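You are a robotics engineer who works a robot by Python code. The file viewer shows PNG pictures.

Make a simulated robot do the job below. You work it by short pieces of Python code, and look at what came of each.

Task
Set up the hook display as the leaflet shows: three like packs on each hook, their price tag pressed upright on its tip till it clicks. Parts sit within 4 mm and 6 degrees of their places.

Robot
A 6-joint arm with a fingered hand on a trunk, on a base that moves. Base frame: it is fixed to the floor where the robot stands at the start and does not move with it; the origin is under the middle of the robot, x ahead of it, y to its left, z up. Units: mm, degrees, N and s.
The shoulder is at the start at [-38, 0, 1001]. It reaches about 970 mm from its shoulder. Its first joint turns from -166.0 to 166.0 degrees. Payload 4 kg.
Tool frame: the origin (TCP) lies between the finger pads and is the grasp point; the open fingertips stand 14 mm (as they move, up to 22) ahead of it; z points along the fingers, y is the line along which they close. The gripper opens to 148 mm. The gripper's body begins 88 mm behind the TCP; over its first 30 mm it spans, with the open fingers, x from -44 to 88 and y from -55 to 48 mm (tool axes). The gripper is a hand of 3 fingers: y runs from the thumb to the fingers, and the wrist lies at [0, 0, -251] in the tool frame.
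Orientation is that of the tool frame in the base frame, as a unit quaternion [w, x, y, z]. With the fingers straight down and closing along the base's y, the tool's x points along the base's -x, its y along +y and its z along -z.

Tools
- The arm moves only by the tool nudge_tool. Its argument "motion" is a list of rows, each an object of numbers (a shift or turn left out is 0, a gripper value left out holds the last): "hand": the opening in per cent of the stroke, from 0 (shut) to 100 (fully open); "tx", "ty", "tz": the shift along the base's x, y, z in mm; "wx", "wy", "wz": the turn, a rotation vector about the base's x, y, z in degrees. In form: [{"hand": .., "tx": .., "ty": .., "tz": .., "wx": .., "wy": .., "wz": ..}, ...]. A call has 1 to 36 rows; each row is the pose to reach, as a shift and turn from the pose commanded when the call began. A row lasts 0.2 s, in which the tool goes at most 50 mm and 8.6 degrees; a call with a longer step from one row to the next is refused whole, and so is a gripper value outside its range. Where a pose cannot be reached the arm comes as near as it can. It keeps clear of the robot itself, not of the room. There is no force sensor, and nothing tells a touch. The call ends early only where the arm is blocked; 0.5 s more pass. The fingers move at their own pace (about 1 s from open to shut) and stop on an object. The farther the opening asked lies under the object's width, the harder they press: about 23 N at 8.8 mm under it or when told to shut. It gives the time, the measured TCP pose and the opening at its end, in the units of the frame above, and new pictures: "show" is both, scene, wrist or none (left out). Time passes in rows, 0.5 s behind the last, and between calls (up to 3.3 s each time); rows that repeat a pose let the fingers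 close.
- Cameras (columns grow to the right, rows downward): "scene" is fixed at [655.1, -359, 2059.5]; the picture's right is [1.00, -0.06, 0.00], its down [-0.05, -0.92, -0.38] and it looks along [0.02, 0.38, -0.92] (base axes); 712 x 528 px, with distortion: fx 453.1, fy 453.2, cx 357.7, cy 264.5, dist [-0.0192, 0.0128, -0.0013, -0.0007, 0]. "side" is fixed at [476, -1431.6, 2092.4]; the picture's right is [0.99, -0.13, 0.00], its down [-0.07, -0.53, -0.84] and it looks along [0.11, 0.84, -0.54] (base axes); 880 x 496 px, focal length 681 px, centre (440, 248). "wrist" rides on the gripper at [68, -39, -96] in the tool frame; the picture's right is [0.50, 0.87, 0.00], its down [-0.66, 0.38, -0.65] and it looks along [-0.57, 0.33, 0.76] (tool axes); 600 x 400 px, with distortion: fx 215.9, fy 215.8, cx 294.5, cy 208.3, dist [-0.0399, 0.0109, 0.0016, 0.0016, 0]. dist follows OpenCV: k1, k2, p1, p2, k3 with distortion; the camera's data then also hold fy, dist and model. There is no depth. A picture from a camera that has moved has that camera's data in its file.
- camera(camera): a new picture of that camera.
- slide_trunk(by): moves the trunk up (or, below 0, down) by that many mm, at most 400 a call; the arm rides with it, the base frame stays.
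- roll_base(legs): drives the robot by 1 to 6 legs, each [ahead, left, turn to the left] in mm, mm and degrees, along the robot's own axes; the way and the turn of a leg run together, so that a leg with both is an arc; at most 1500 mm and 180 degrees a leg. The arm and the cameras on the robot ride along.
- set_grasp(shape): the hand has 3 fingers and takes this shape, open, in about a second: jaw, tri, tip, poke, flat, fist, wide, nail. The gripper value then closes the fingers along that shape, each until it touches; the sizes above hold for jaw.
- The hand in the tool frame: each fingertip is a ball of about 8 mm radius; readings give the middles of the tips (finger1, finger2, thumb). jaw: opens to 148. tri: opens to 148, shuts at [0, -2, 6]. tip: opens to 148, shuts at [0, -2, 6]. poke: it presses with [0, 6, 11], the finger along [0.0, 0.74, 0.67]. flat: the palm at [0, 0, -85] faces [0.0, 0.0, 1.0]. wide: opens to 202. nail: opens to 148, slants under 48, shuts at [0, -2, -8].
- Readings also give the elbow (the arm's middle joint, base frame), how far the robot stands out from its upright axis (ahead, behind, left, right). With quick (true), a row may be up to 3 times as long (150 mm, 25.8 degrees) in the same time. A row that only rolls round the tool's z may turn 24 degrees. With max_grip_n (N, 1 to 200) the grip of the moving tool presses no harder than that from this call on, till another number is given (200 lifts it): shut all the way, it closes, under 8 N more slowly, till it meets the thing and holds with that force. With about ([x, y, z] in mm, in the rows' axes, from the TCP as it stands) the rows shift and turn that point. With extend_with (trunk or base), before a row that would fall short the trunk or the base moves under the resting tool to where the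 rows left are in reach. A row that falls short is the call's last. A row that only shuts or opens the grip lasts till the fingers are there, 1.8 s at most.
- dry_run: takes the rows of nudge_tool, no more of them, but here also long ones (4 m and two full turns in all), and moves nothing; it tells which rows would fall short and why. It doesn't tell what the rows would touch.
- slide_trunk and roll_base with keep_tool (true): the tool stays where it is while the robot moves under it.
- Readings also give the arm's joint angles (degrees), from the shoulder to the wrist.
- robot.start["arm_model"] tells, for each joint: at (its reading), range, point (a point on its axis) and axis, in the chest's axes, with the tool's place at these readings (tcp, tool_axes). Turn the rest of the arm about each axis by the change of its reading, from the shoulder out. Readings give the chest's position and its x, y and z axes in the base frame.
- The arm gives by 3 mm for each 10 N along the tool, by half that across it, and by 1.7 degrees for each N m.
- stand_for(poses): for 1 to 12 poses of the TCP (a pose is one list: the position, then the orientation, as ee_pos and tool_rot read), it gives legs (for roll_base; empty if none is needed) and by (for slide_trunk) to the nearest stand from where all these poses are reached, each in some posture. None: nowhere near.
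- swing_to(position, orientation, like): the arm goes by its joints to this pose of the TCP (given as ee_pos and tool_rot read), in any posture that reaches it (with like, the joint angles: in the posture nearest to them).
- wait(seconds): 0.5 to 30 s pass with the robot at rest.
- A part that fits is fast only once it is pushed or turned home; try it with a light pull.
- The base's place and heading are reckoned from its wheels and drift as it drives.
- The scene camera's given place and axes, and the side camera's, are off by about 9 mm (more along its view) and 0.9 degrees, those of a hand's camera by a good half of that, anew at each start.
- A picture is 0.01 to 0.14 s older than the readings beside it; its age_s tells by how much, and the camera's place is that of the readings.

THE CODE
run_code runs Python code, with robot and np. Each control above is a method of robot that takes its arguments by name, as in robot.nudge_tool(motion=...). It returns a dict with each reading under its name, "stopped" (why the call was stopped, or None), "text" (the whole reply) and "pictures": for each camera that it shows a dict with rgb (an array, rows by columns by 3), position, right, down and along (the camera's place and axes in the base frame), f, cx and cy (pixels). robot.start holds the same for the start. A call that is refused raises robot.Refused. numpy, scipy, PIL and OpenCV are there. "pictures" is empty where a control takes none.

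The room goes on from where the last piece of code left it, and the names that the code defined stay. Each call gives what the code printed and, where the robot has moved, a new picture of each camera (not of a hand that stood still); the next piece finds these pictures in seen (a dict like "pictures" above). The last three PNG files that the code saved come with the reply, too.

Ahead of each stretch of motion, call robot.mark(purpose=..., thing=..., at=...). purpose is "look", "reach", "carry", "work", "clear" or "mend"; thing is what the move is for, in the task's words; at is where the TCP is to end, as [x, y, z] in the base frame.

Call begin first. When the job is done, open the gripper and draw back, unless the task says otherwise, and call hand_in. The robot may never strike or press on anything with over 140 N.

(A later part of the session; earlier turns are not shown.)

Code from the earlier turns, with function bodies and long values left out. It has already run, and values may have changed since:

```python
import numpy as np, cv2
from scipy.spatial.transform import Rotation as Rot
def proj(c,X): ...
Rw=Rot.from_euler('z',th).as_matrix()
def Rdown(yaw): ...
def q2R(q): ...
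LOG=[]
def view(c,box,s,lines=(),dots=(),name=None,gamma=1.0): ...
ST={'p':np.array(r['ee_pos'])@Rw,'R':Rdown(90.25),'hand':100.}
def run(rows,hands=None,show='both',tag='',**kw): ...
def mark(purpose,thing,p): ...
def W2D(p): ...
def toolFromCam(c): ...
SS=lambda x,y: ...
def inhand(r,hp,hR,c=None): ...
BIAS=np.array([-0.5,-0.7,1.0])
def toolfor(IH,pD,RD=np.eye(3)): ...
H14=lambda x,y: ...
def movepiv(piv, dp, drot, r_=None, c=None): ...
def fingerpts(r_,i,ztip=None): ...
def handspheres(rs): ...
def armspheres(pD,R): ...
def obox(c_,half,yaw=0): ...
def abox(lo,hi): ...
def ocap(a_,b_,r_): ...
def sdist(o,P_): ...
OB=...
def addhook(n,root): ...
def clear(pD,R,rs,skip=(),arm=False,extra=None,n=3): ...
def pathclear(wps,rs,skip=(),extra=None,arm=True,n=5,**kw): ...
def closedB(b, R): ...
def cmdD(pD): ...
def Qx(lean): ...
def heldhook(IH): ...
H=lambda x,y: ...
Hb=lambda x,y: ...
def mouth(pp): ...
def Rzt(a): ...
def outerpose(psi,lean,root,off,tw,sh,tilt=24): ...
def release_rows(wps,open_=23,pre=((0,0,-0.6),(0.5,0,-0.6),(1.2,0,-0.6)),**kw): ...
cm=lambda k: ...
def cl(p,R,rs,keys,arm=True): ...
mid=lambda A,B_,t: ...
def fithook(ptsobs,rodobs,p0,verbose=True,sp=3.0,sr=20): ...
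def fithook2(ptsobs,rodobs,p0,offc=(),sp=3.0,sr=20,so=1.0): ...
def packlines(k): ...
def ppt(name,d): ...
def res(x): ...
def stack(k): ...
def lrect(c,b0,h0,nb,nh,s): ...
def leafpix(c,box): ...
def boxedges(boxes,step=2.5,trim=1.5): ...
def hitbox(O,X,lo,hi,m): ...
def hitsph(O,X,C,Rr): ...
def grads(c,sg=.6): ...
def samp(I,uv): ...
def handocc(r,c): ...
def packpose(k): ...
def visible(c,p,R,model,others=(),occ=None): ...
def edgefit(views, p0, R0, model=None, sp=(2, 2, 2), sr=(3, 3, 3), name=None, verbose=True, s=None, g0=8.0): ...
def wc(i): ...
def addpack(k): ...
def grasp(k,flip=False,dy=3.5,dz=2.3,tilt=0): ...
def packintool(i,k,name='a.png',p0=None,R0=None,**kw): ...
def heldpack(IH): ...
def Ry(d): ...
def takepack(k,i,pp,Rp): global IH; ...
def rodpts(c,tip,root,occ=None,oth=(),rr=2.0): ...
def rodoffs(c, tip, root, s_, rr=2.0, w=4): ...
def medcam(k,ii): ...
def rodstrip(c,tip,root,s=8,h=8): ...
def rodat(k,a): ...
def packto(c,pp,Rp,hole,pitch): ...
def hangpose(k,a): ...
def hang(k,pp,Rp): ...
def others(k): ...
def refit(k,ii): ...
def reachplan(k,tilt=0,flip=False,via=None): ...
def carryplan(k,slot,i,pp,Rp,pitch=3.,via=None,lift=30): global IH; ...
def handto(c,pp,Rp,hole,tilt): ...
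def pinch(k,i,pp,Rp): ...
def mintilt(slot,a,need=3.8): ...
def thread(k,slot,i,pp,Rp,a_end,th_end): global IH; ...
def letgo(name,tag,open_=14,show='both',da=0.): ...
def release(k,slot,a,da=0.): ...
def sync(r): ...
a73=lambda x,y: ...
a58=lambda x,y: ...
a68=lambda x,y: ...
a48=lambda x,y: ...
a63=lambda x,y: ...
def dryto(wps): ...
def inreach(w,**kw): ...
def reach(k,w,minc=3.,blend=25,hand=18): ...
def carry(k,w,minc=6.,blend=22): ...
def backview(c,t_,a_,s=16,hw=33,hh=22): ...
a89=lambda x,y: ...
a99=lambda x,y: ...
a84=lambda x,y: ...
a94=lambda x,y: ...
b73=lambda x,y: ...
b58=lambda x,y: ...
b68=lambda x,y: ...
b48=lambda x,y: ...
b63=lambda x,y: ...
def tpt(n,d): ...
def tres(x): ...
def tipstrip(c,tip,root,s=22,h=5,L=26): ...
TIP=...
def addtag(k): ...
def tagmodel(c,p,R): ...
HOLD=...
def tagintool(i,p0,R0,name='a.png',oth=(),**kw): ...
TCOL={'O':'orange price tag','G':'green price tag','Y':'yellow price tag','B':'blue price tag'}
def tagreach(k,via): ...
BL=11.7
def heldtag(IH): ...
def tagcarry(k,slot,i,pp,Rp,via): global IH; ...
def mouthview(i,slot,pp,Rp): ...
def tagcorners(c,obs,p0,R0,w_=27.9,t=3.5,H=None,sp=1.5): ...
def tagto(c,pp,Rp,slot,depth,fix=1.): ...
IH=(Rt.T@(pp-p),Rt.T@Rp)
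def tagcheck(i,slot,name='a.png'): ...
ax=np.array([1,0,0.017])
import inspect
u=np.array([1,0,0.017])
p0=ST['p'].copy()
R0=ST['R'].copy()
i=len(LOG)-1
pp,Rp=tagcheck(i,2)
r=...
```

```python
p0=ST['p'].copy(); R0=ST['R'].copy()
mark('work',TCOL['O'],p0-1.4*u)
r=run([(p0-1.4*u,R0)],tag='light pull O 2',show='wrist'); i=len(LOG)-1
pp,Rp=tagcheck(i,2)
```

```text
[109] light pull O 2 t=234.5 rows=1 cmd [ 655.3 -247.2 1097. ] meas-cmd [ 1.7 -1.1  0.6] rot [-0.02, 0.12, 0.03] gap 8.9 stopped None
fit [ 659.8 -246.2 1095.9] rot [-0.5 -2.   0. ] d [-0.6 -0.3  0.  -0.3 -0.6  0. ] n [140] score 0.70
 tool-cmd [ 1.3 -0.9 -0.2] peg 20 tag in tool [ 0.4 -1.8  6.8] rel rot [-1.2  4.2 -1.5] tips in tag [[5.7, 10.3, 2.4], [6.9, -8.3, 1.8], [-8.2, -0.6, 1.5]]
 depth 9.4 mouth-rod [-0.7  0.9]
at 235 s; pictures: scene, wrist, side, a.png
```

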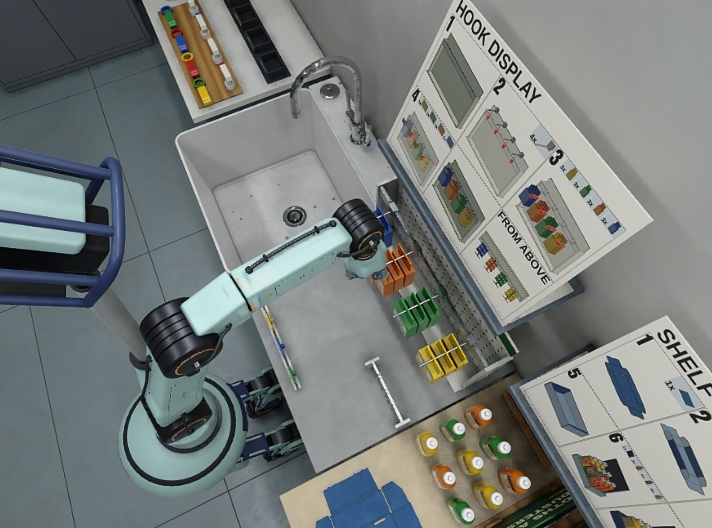

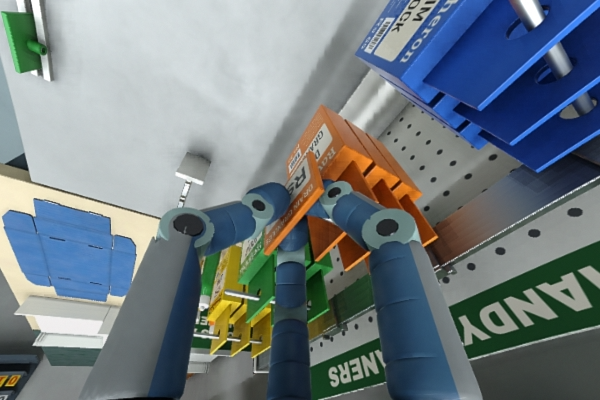

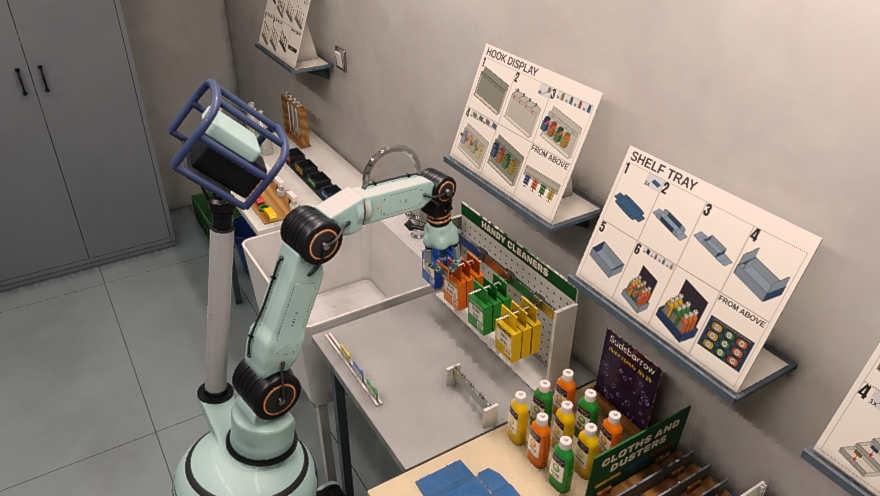

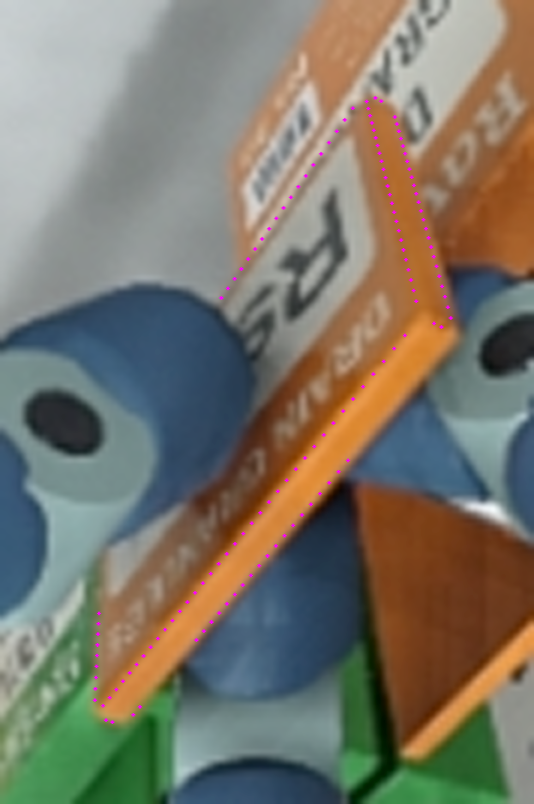

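```python
PLACED={}
def addtag(k,pp,Rp):
    PLACED[k]=(pp.copy(),Rp.copy()); OB['ptag'+k]=('b',pp.copy(),np.array([1.65,27.8,18.5]),Rp.copy()); OB['pboss'+k]=('c',pp+Rp@[2,0,0],pp+Rp@[9,0,0],5.6)
def tagrelease(k,pull,open_=20,dry_=False):
    p0=ST['p'].copy(); R0=ST['R'].copy(); u=np.array([1,0,0.017])
    p1=p0+pull*u; p2=p1+1.8*u; p3=p2+R0@[0,0,-11]; p4=p2+R0@[0,0,-31]
    for q in (p2,p3,p4): print(clear(W2D(q)+BIAS,R0,[open_*.95+2]*3,(),True,None,3))
    if dry_: return
    mark('clear',TCOL[k],p4)
    return run([(p1,R0),(p2,R0),(p3,R0),(p4,R0)],[None,open_,None,None],tag='tag '+k+' released')
addtag('O',pp,Rp)
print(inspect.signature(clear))
tagrelease('O',2.0,dry_=True)
for j in (102,103): print(LOG[j]['finger_gap'],LOG[j]['fingertips'])
```

```text
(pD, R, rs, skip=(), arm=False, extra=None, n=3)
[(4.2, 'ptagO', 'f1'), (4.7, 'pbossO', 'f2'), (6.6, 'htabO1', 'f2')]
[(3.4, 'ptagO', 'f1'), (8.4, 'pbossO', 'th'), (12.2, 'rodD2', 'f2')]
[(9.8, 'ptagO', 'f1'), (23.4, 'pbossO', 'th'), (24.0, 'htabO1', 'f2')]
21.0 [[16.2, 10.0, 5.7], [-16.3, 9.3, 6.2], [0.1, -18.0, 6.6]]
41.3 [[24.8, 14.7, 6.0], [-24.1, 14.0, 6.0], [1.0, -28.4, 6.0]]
at 235 s; pictures: none, as the robot has not moved
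```

```python
r=tagrelease('O',2.0); i=len(LOG)-1
c=wc(i); pp,Rp=edgefit([(c,[],(c['occ'][0],c['occ'][1]-1.5),1.)],*PLACED['O'],model=tagmodel(c,*PLACED['O']),name='a.png',sp=(1.5,1.2,1.),sr=(3,3,3))
```

```text
[(4.2, 'ptagO', 'f1'), (4.7, 'pbossO', 'f2'), (6.6, 'htabO1', 'f2')]
[(3.4, 'ptagO', 'f1'), (8.4, 'pbossO', 'th'), (12.2, 'rodD2', 'f2')]
[(9.8, 'ptagO', 'f1'), (23.4, 'pbossO', 'th'), (24.0, 'htabO1', 'f2')]
[110] tag O released t=235.8 rows=4 cmd [ 655.7 -247.6 1127.9] meas-cmd [-0.3 -1.   0.7] rot [0.0, 0.27, 0.13] gap 30.0 stopped None
fit [ 660.1 -246.6 1095.9] rot [-0.8 -2.7  0.1] d [ 0.3 -0.4 -0.  -0.3 -0.8  0.1] n [185] score 0.71
at 236 s; pictures: scene, wrist, side, a.png
```

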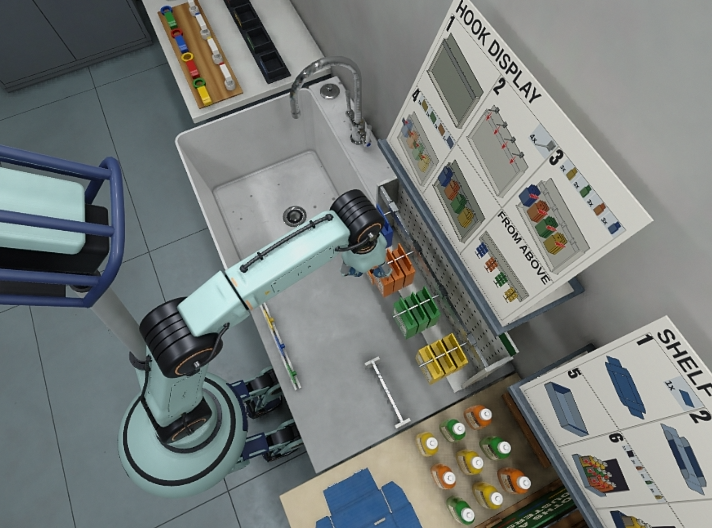

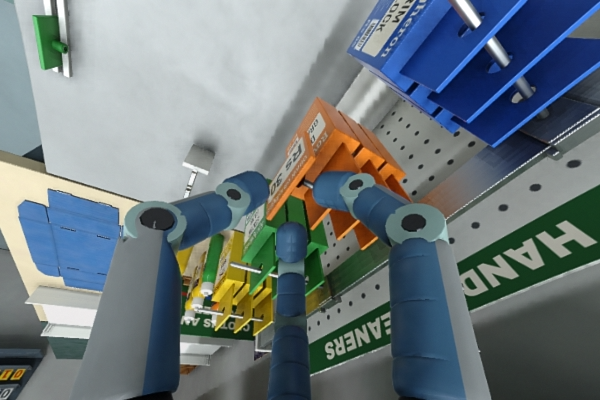

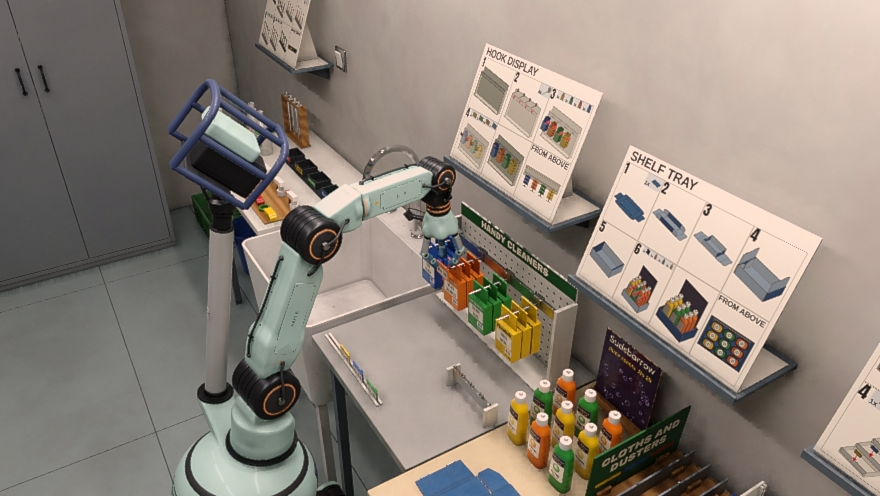

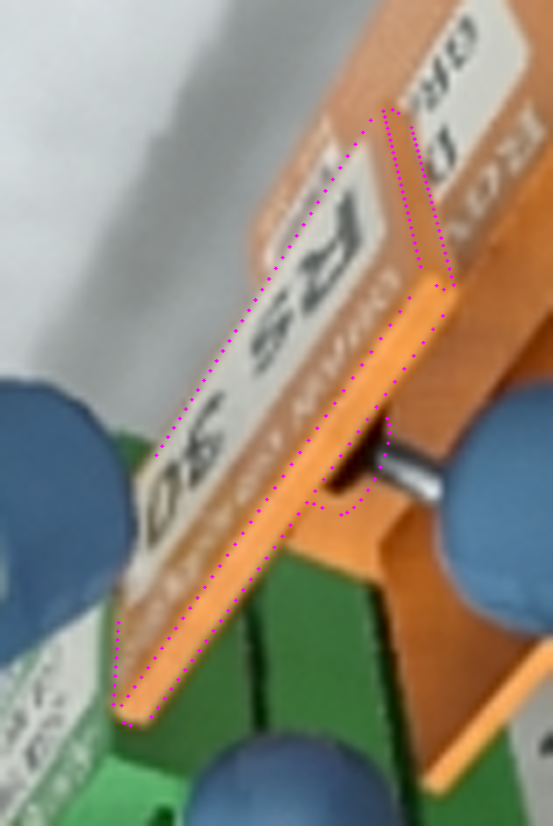

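```python
addtag('O',pp,Rp)
i,pp,Rp=tagreach('Y',[(612,-238,1126),(440,-184,975)])
```

```text
([(4.9, 'ptagO', 'f2', 1), (5.1, 'holder', 'f1', 13), (5.3, 'tagY', 'f2', 12), (11.9, 'bossY', 'f2', 13), (12.2, 'table', 'f1', 13)], 14)
[111] at tag Y t=239.0 rows=14 cmd [ 392.3 -179.2  874.4] meas-cmd [ 0.2 -0.7  0.2] rot [0.0, 0.41, 0.02] gap 41.3 stopped None
fit [ 395.5 -176.2  872.5] rot [0.  3.9 0.2] d [ 0.3  0.9 -0.1  0.  -1.  -0.2] n [147] score 0.73
 tool-cmd [ 0.1  0.4 -1. ] peg 11 tag in tool [ 0.4 -1.4  7. ] rel rot [0.  3.4 0.1] tips in tag [[15.3, 24.5, 2.3], [15.1, -25.9, 1.3], [-26.7, -0.7, 0.1]]
at 239 s; pictures: scene, wrist, side, a.png
```

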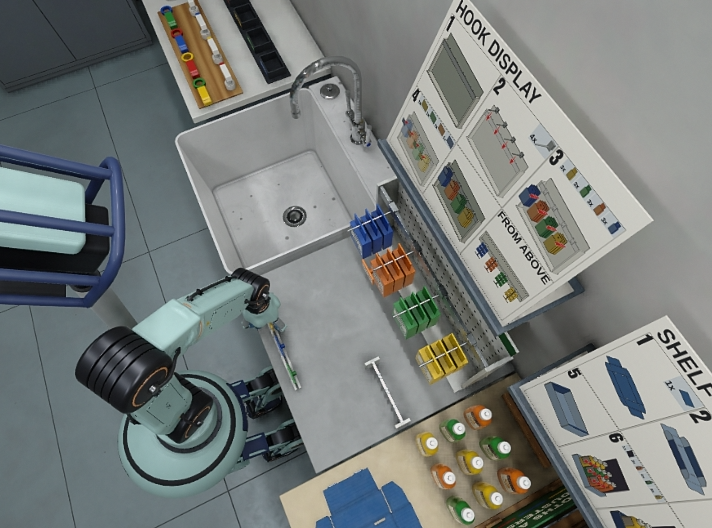

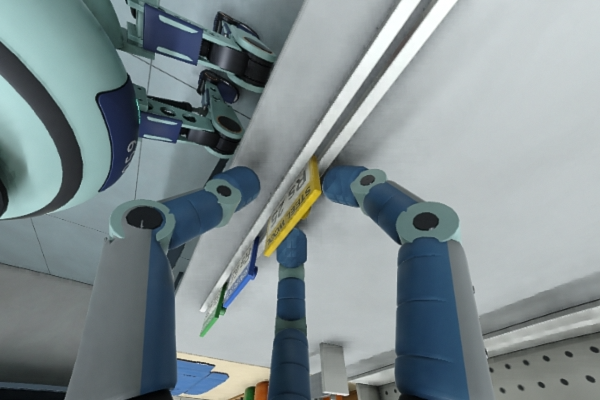

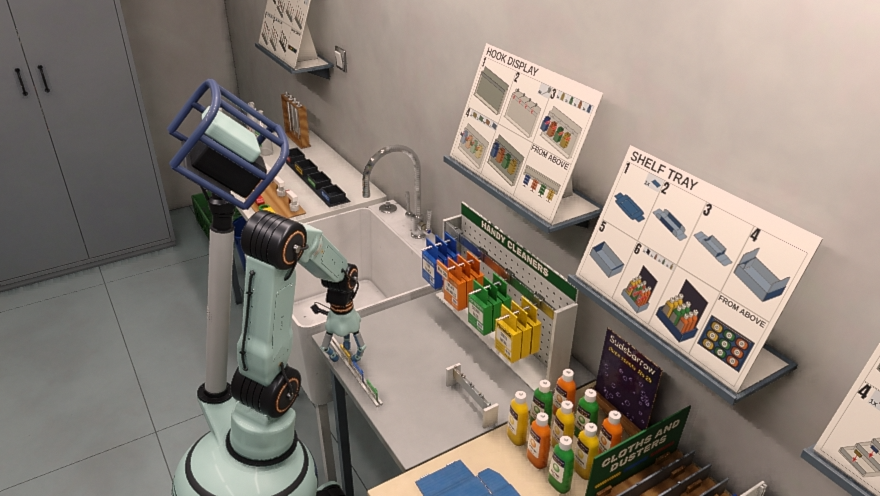

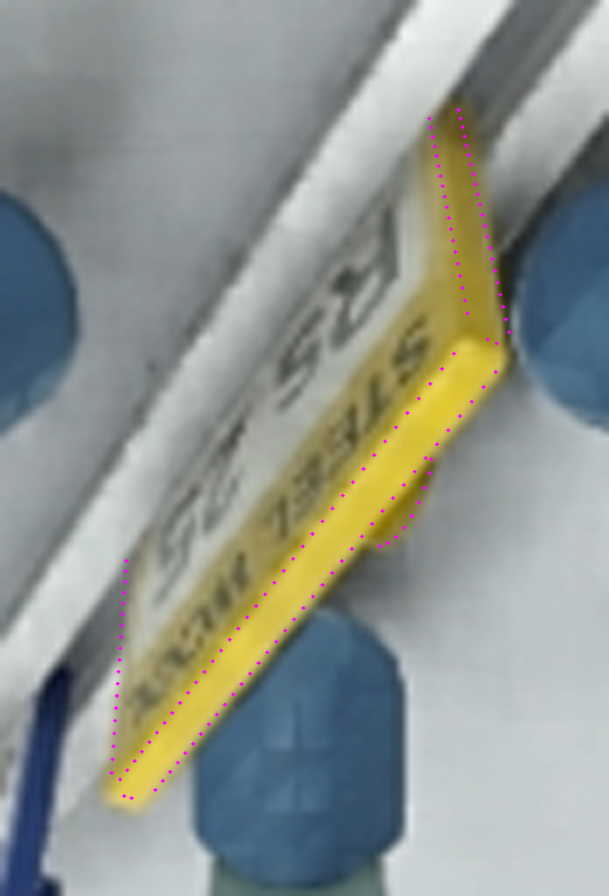

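```python
r=run([(ST['p'],ST['R'])],[0],tag='grip tag Y',max_grip_n=20); i=len(LOG)-1
pp,Rp=tagintool(i,pp,Ry(1),oth=HOLD,sp=(1.5,1.2,1.),sr=(1.5,4,2)); print(r['fingertips'])
```

```text
[112] grip tag Y t=241.1 rows=1 cmd [ 392.3 -179.2  874.4] meas-cmd [0.4 0.1 1.1] rot [0.0, 0.41, 0.08] gap 7.7 stopped None
fit [ 395.6 -176.5  872.7] rot [0.4 1.1 0.5] d [ 0.1 -0.3  0.2  0.4  0.1  0.5] n [130] score 0.74
 tool-cmd [ 0.8  0.8 -1.1] peg 13 tag in tool [-0.4 -2.1  6.7] rel rot [0.4 0.7 0.5] tips in tag [[6.8, 9.0, 0.1], [7.6, -9.7, 0.2], [-6.4, 0.3, 1.0]]
[[8.7, 4.7, 6.6], [-10.0, 5.6, 6.7], [-0.1, -8.5, 5.6]]
at 241 s; pictures: scene, wrist, side, a.png
```

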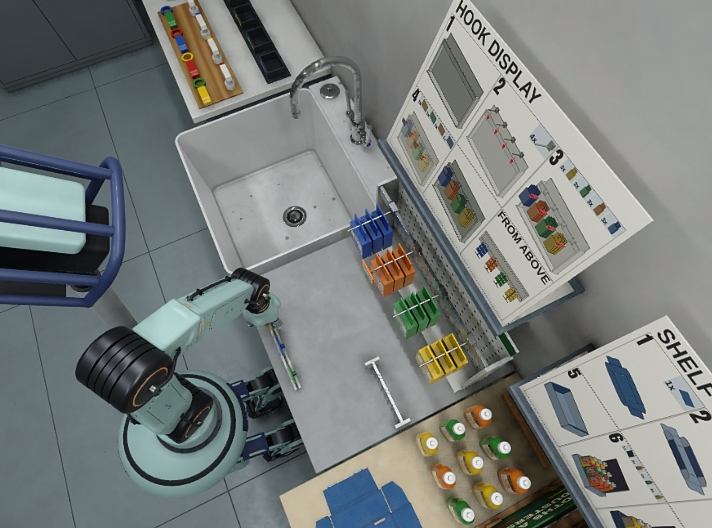

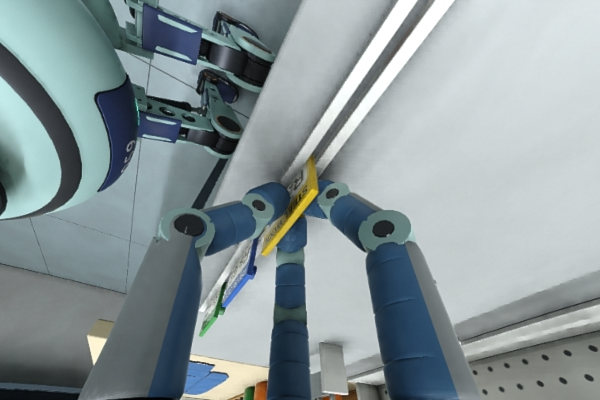

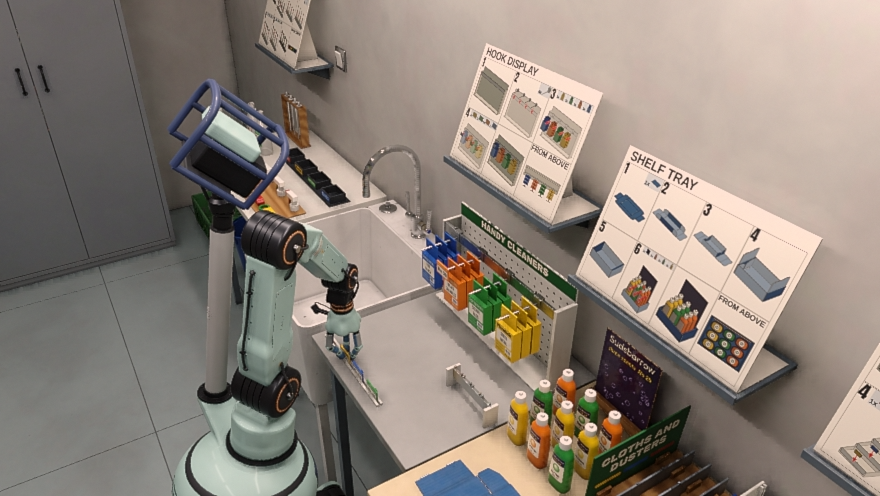

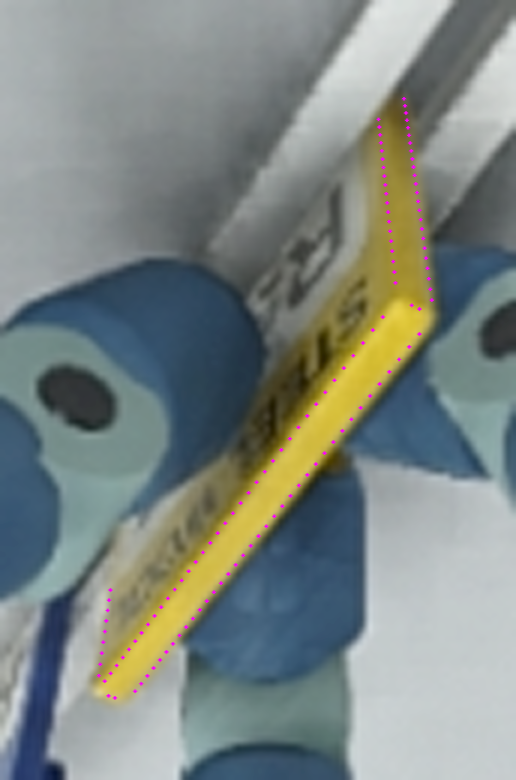

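```python
i,pp,Rp=tagcarry('Y',4,i,pp,Rp,[(455,-250,985),(570,-425,1080)])
```

```text
([(6.6, 'rodD4', 'held', 15), (19.9, 'tagB', 'f2', 0), (26.7, 'htabY1', 'f1', 15), (40.9, 'hbodyY1', 'f1', 15), (44.2, 'bossB', 'f2', 0)], 16)
[113] tag Y before tip t=244.7 rows=16 cmd [ 641.3 -487.6 1096.8] meas-cmd [ 0.1 -1.9  0.6] rot [-0.03, 0.59, 0.12] gap 7.6 stopped None
[[8.7, 4.7, 6.6], [-9.0, 6.2, 5.5], [-0.4, -8.9, 3.7]]
fit [ 642.7 -486.8 1094.9] rot [-2.4  1.3  0.2] d [ 1.3  0.4  0.4 -2.4  1.6  0. ] n [142] score 0.66
 tool-cmd [-1.3 -0.6 -1.7] peg 20 tag in tool [ 0.  -0.8  6.3] rel rot [-2.   2.3  0.5] tips in tag [[5.6, 8.6, 0.2], [6.9, -9.1, 0.8], [-8.2, -0.4, 2.3]]
mouth-tip [-7.7 -0.2 -0.7]
at 245 s; pictures: scene, wrist, side, a.png
```

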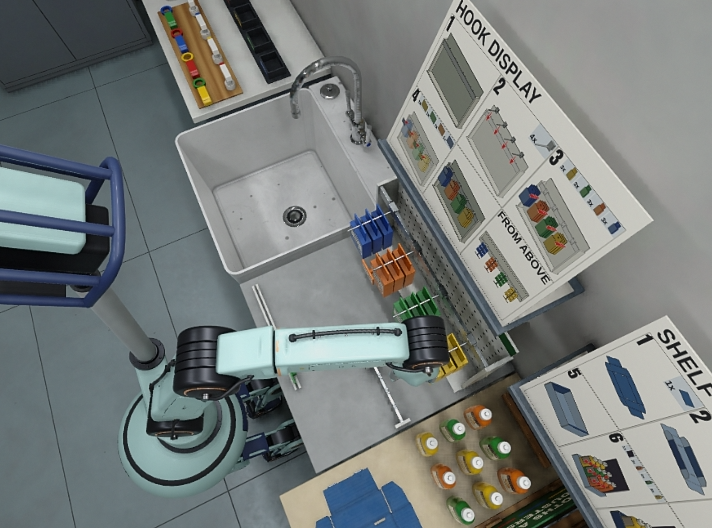

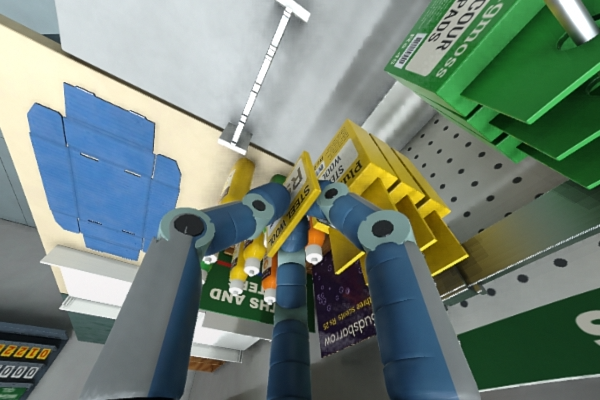

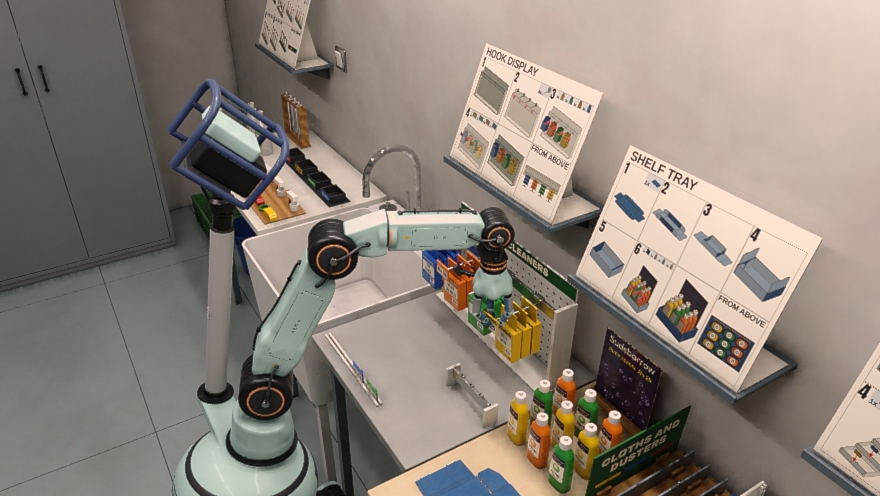

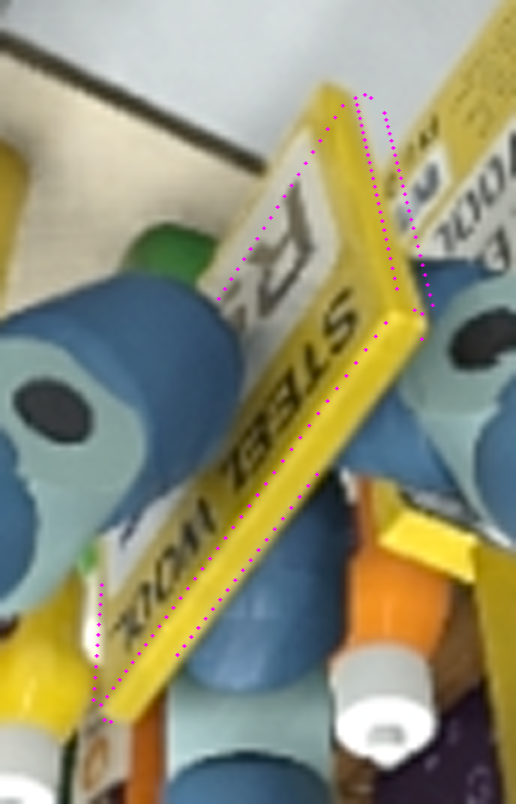

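```python
c=wc(i); p,Rt=toolFromCam(c); p0_,R0_=p+Rt@IH[0],Rt@IH[1]
for n_,pit in enumerate((5,8,11)):
    a_,b_=tagintool(i,p0_,Ry(pit)@R0_,name='abc'[n_]+'.png',sp=(1,1,1),sr=(2,3,2))
```

```text
fit [ 641.4 -487.5 1094.5] rot [-1.2  6.2  2.1] d [-0.  -0.3  0.1 -1.1  1.6  2. ] n [139] score 0.69
 tool-cmd [-1.3 -0.6 -1.7] peg 20 tag in tool [-0.6 -2.1  6.7] rel rot [-0.8  7.2  2.5] tips in tag [[7.1, 9.0, 1.1], [7.7, -8.7, 2.1], [-7.1, 0.5, 2.1]]
fit [ 641.1 -487.9 1094.9] rot [-1.   6.7  0.9] d [-0.4 -0.7  0.4 -1.  -1.   0.9] n [137] score 0.70
 tool-cmd [-1.3 -0.6 -1.7] peg 20 tag in tool [-1.1 -2.5  6.3] rel rot [-0.7  7.6  1.3] tips in tag [[7.4, 9.6, 0.8], [8.3, -8.1, 1.9], [-6.7, 0.8, 1.7]]
fit [ 641.  -487.9 1094.8] rot [-1.   6.9  0.9] d [-0.4 -0.7  0.3 -0.9 -3.8  0.9] n [137] score 0.69
 tool-cmd [-1.3 -0.6 -1.7] peg 20 tag in tool [-1.1 -2.5  6.4] rel rot [-0.7  7.8  1.3] tips in tag [[7.4, 9.6, 0.9], [8.3, -8.1, 2.0], [-6.7, 0.8, 1.8]]
at 245 s; pictures: a.png, b.png, c.png
```

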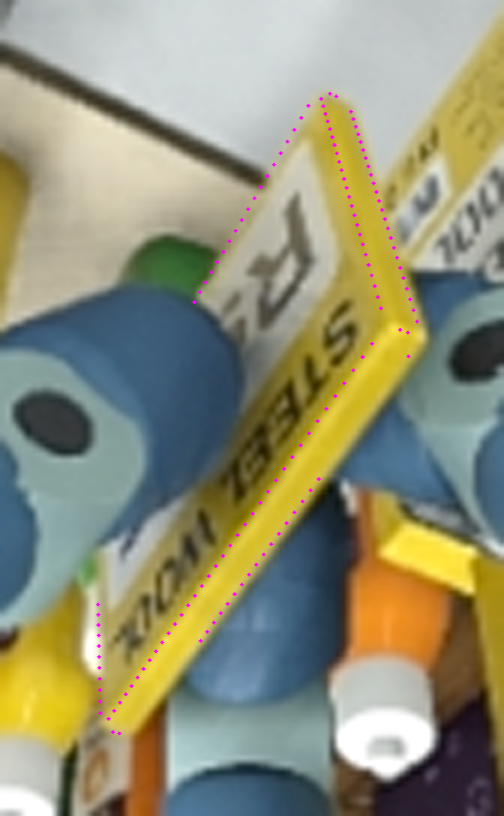

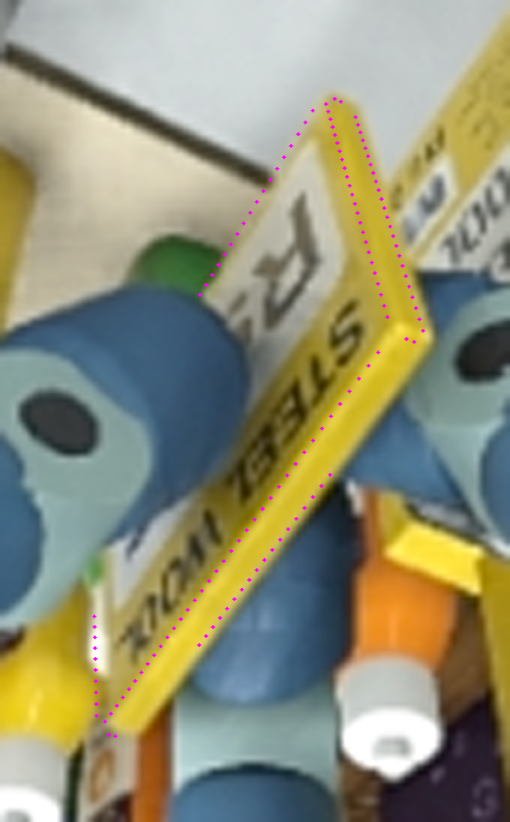

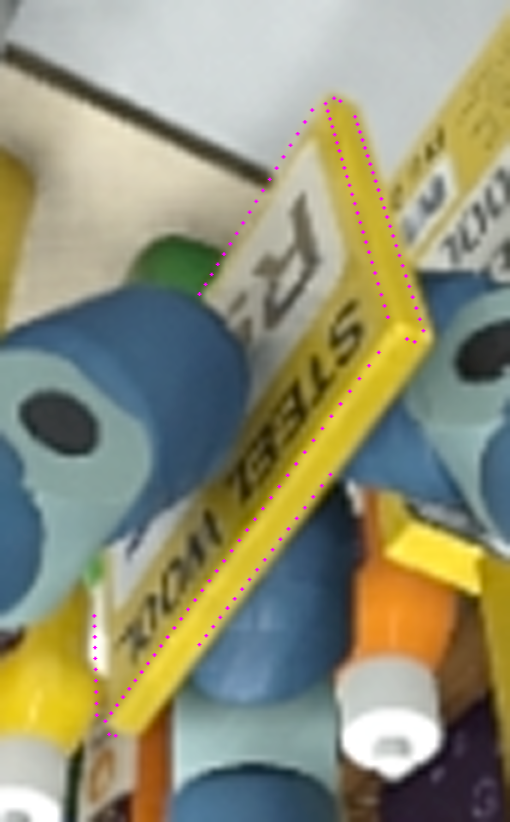

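```python
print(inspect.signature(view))
view(c,(255,140,335,265),11,[],[],name='a.png')
print(np.array([proj(c,a_+b_@[x*1.75,y*27.9,z*18.5])[0] for z in (1,-1) for y in (1,-1) for x in (-1,1)]).round(1))
```

```text
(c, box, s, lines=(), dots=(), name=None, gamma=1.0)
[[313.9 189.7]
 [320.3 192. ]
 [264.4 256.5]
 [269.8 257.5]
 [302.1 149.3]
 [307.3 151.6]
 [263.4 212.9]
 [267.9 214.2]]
at 245 s; pictures: a.png
```

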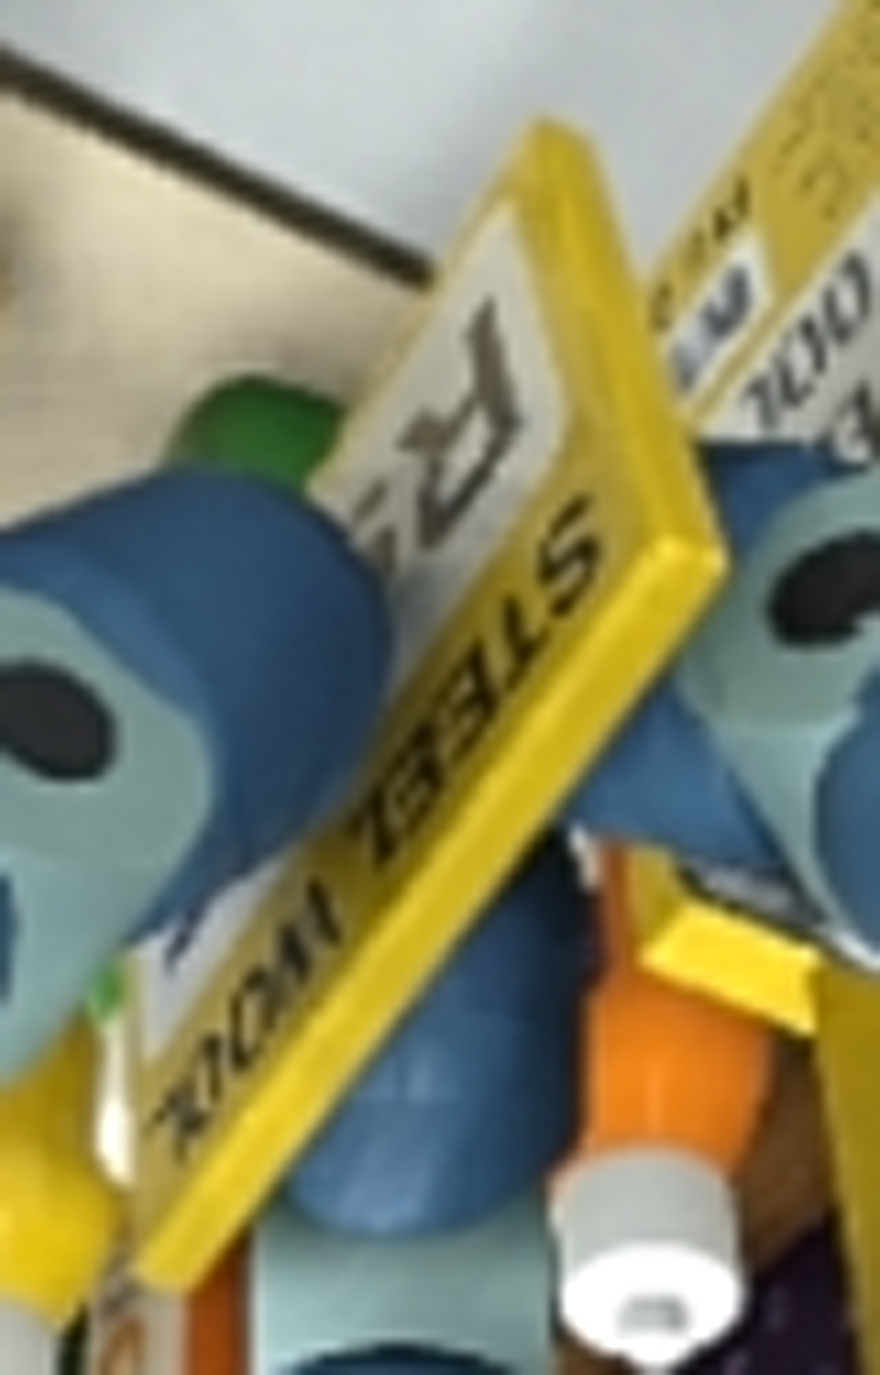

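```python
def cr(box,s,d): return {k:np.array(box[:2])+np.array(v)/s-0.5 for k,v in d.items()}
obs=cr((255,140),11,dict(tlf=(660,533),tlb=(729,560),trf=(132,1277),trb=(187,1298),blf=(536,113),blb=(592,138)))
for H in (None,37):
    pm,Rm_=tagcorners(c,obs,p0_,Ry(6)@R0_,H=H)
    print('mouth-tip',pm+Rm_@[BL,0,0]-TIP[4],'in tool',Rt.T@(pm-p),'tips in tag',((p+np.array(LOG[i]['fingertips'])@Rt.T-pm)@Rm_).round(1).tolist())
mouthview(i,4,pm,Rm_)
```

```text
tag [ 641.9 -487.7 1094.5] rot [-1.6  6.   1.8] H 36.2 sd [0.4 0.6 1.  0.5 0.5 0.3 1. ] res [-0.2  0.2  0.1 -0.1 -0.5  1.1  0.4 -1.2 -0.  -0.1  0.2 -0.1]
mouth-tip [-8.5 -0.8 -2.1] in tool [-0.9 -1.6  6.7] tips in tag [[6.6, 9.3, 1.1], [7.3, -8.4, 2.0], [-7.6, 0.7, 2.1]]
tag [ 642.2 -488.1 1093.7] rot [-1.9  5.7  1.6] H 37.0 sd [0.2 0.2 0.3 0.2 0.3 0.2 2. ] res [-0.1  0.2  0.1 -0.  -0.5  1.2  0.4 -1.1  0.1 -0.2  0.1 -0.2]
mouth-tip [-8.3 -1.2 -2.8] in tool [-1.3 -1.4  7.5] tips in tag [[6.2, 9.7, 1.9], [7.0, -8.0, 2.6], [-7.9, 1.1, 2.9]]
at 245 s; pictures: b.png, c.png
```

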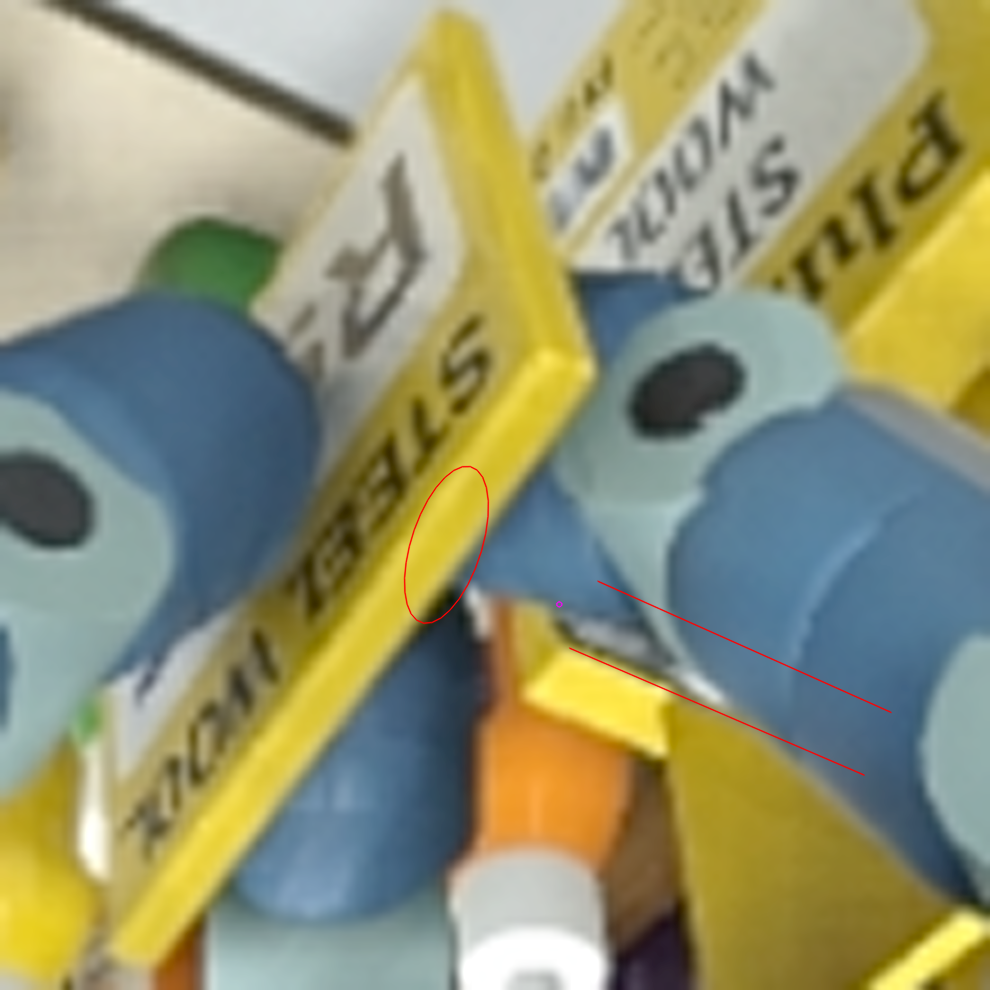

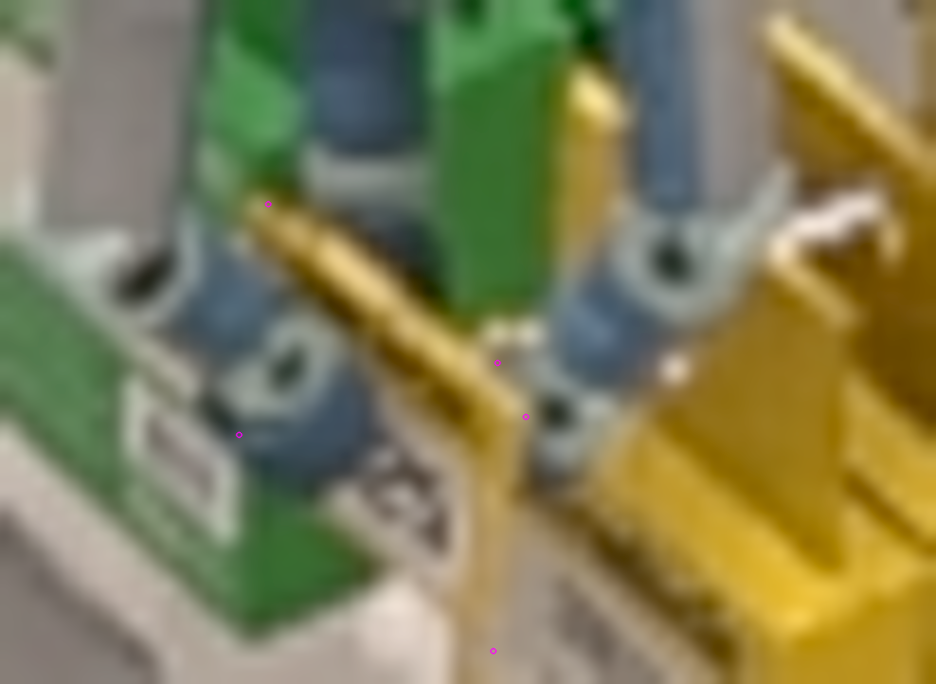

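```python
def tagstart(k,slot,i,pp,Rp):
    global IH
    c=wc(i); p,Rt=toolFromCam(c); IH=(Rt.T@(pp-p),Rt.T@Rp)
    A1=tagto(c,pp,Rp,slot,-4); A2=tagto(c,pp,Rp,slot,5); cur=(ST['p'],ST['R'])
    rows=[mid(cur,A1,.5),A1]+[mid(A1,A2,t) for t in (.3,.55,.8,1)]
    print('A2',A2[0],clear(W2D(A2[0])+BIAS+[5,0,0],A2[1],[11.5,11.5,10],('rodD%d'%slot,),True,None,3))
    mark('work',TCOL[k],A2[0]); r=run(rows,tag='tag '+k+' started'); i=len(LOG)-1
    print('IH',IH[0].round(1),np.degrees(Rot.from_matrix(Rdown(0)@IH[1]).as_rotvec()).round(1),r['fingertips'])
    return (i,*tagcheck(i,slot))
pp=np.array([641.9,-487.7,1095.0]); Rp=Rot.from_rotvec(np.radians([-1.5,6,1.5])).as_matrix()
i,pp,Rp=tagstart('Y',4,i,pp,Rp)
```

```text
A2 [ 654.1 -486.7 1097.2] [(11.7, 'htabY1', 'f1'), (31.9, 'hbodyY1', 'f2'), (39.8, 'htabY3', 'f1')]
[114] tag Y started t=246.4 rows=6 cmd [ 654.1 -486.7 1097.2] meas-cmd [-0.5 -0.3  0.7] rot [0.19, 0.34, 0.34] gap 7.6 stopped None
IH [-0.9 -1.6  6.2] [-1.1  7.   1.9] [[9.4, 5.3, 4.9], [-10.1, 4.7, 5.4], [-0.4, -8.9, 3.7]]
fit [ 654.7 -486.6 1096.2] rot [-0.3 -1.9 -0.3] d [-0.5  0.1 -0.2 -0.4 -0.7 -0.5] n [143] score 0.74
 tool-cmd [-1.5 -0.6 -0.5] peg 21 tag in tool [-0.8 -2.1  6.4] rel rot [-1.5  6.2  1.5] tips in tag [[7.5, 10.0, 2.5], [6.5, -9.5, 1.4], [-7.0, 0.5, 1.9]]
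 depth 4.3 mouth-rod [-0.   1.2]
at 246 s; pictures: scene, wrist, side, a.png
```

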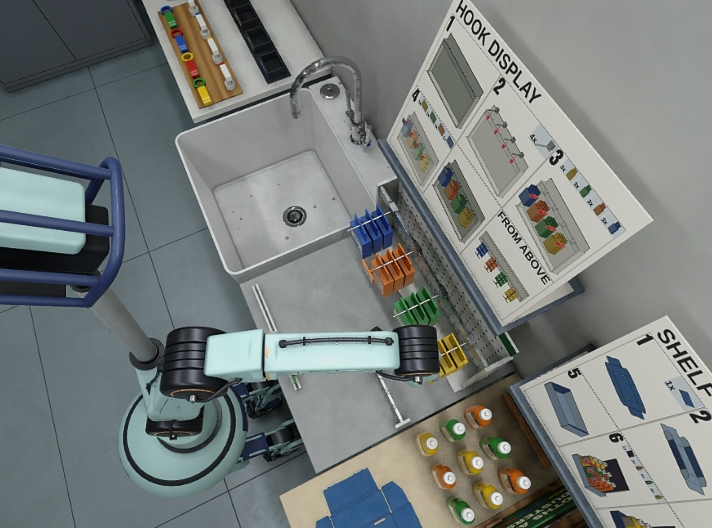

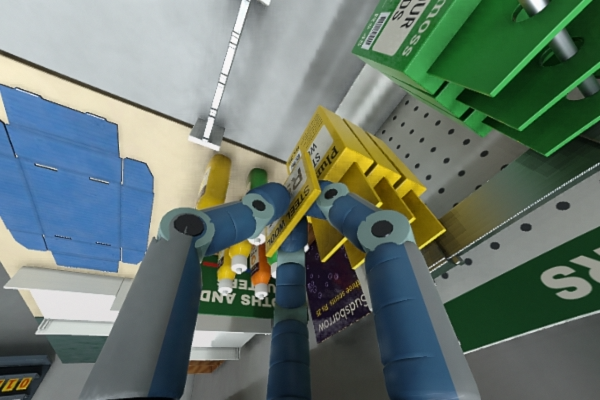

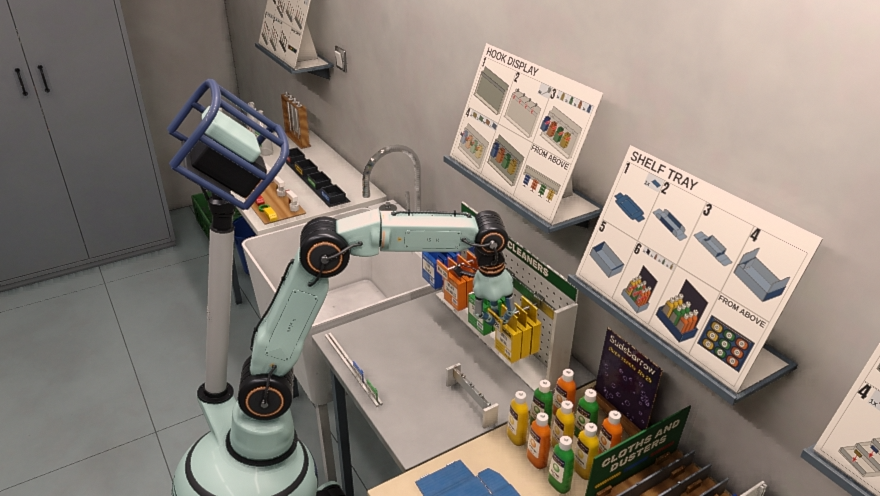

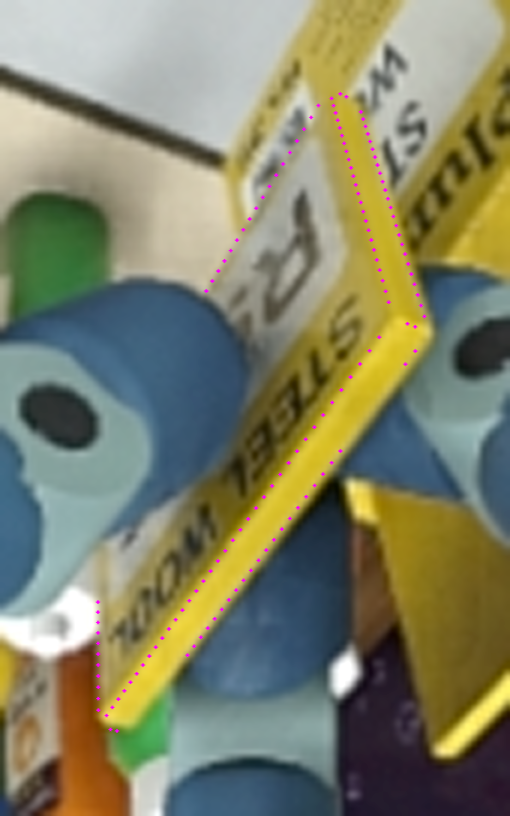

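```python
def tagpress(k,slot,tot=9.3):
    p0=ST['p'].copy(); R0=ST['R'].copy(); u=np.array([1,0,0.017])
    mark('work',TCOL[k],p0+tot*u)
    r=run([(p0+t*tot/9.3*u,R0) for t in (2.5,5,7,8.3,9.3)],tag='tag '+k+' pressed'); i=len(LOG)-1; print(r['fingertips'])
    return (i,*tagcheck(i,slot))
def tagpull(k,slot,tot=6.0):
    p0=ST['p'].copy(); R0=ST['R'].copy(); u=np.array([1,0,0.017])
    mark('work',TCOL[k],p0-tot*u)
    r=run([(p0-t*tot*u,R0) for t in (.45,.8,1)],tag='tag '+k+' light pull'); i=len(LOG)-1; print(r['fingertips'])
    return (i,*tagcheck(i,slot))
i,pp,Rp=tagpress('Y',4,9.3)
```

```text
[115] tag Y pressed t=247.6 rows=5 cmd [ 663.4 -486.7 1097.4] meas-cmd [-3.8  0.   0.3] rot [0.06, 0.53, 0.33] gap 8.3 stopped None
[[8.4, 4.4, 5.4], [-10.2, 3.5, 5.3], [-0.3, -9.6, 5.2]]
fit [ 659.4 -485.7 1096.4] rot [-0.5 -2.4 -1. ] d [-1.8 -0.  -0.3 -0.6 -1.2 -1.2] n [156] score 0.73
 tool-cmd [-4.9  0.3 -0.3] peg 21 tag in tool [-0.9 -3.5  6.3] rel rot [-1.8  5.7  0.8] tips in tag [[7.9, 9.2, 2.0], [6.7, -9.4, 1.4], [-6.2, 0.7, 0.5]]
 depth 8.9 mouth-rod [0.7 1.4]
at 248 s; pictures: scene, wrist, side, a.png
```

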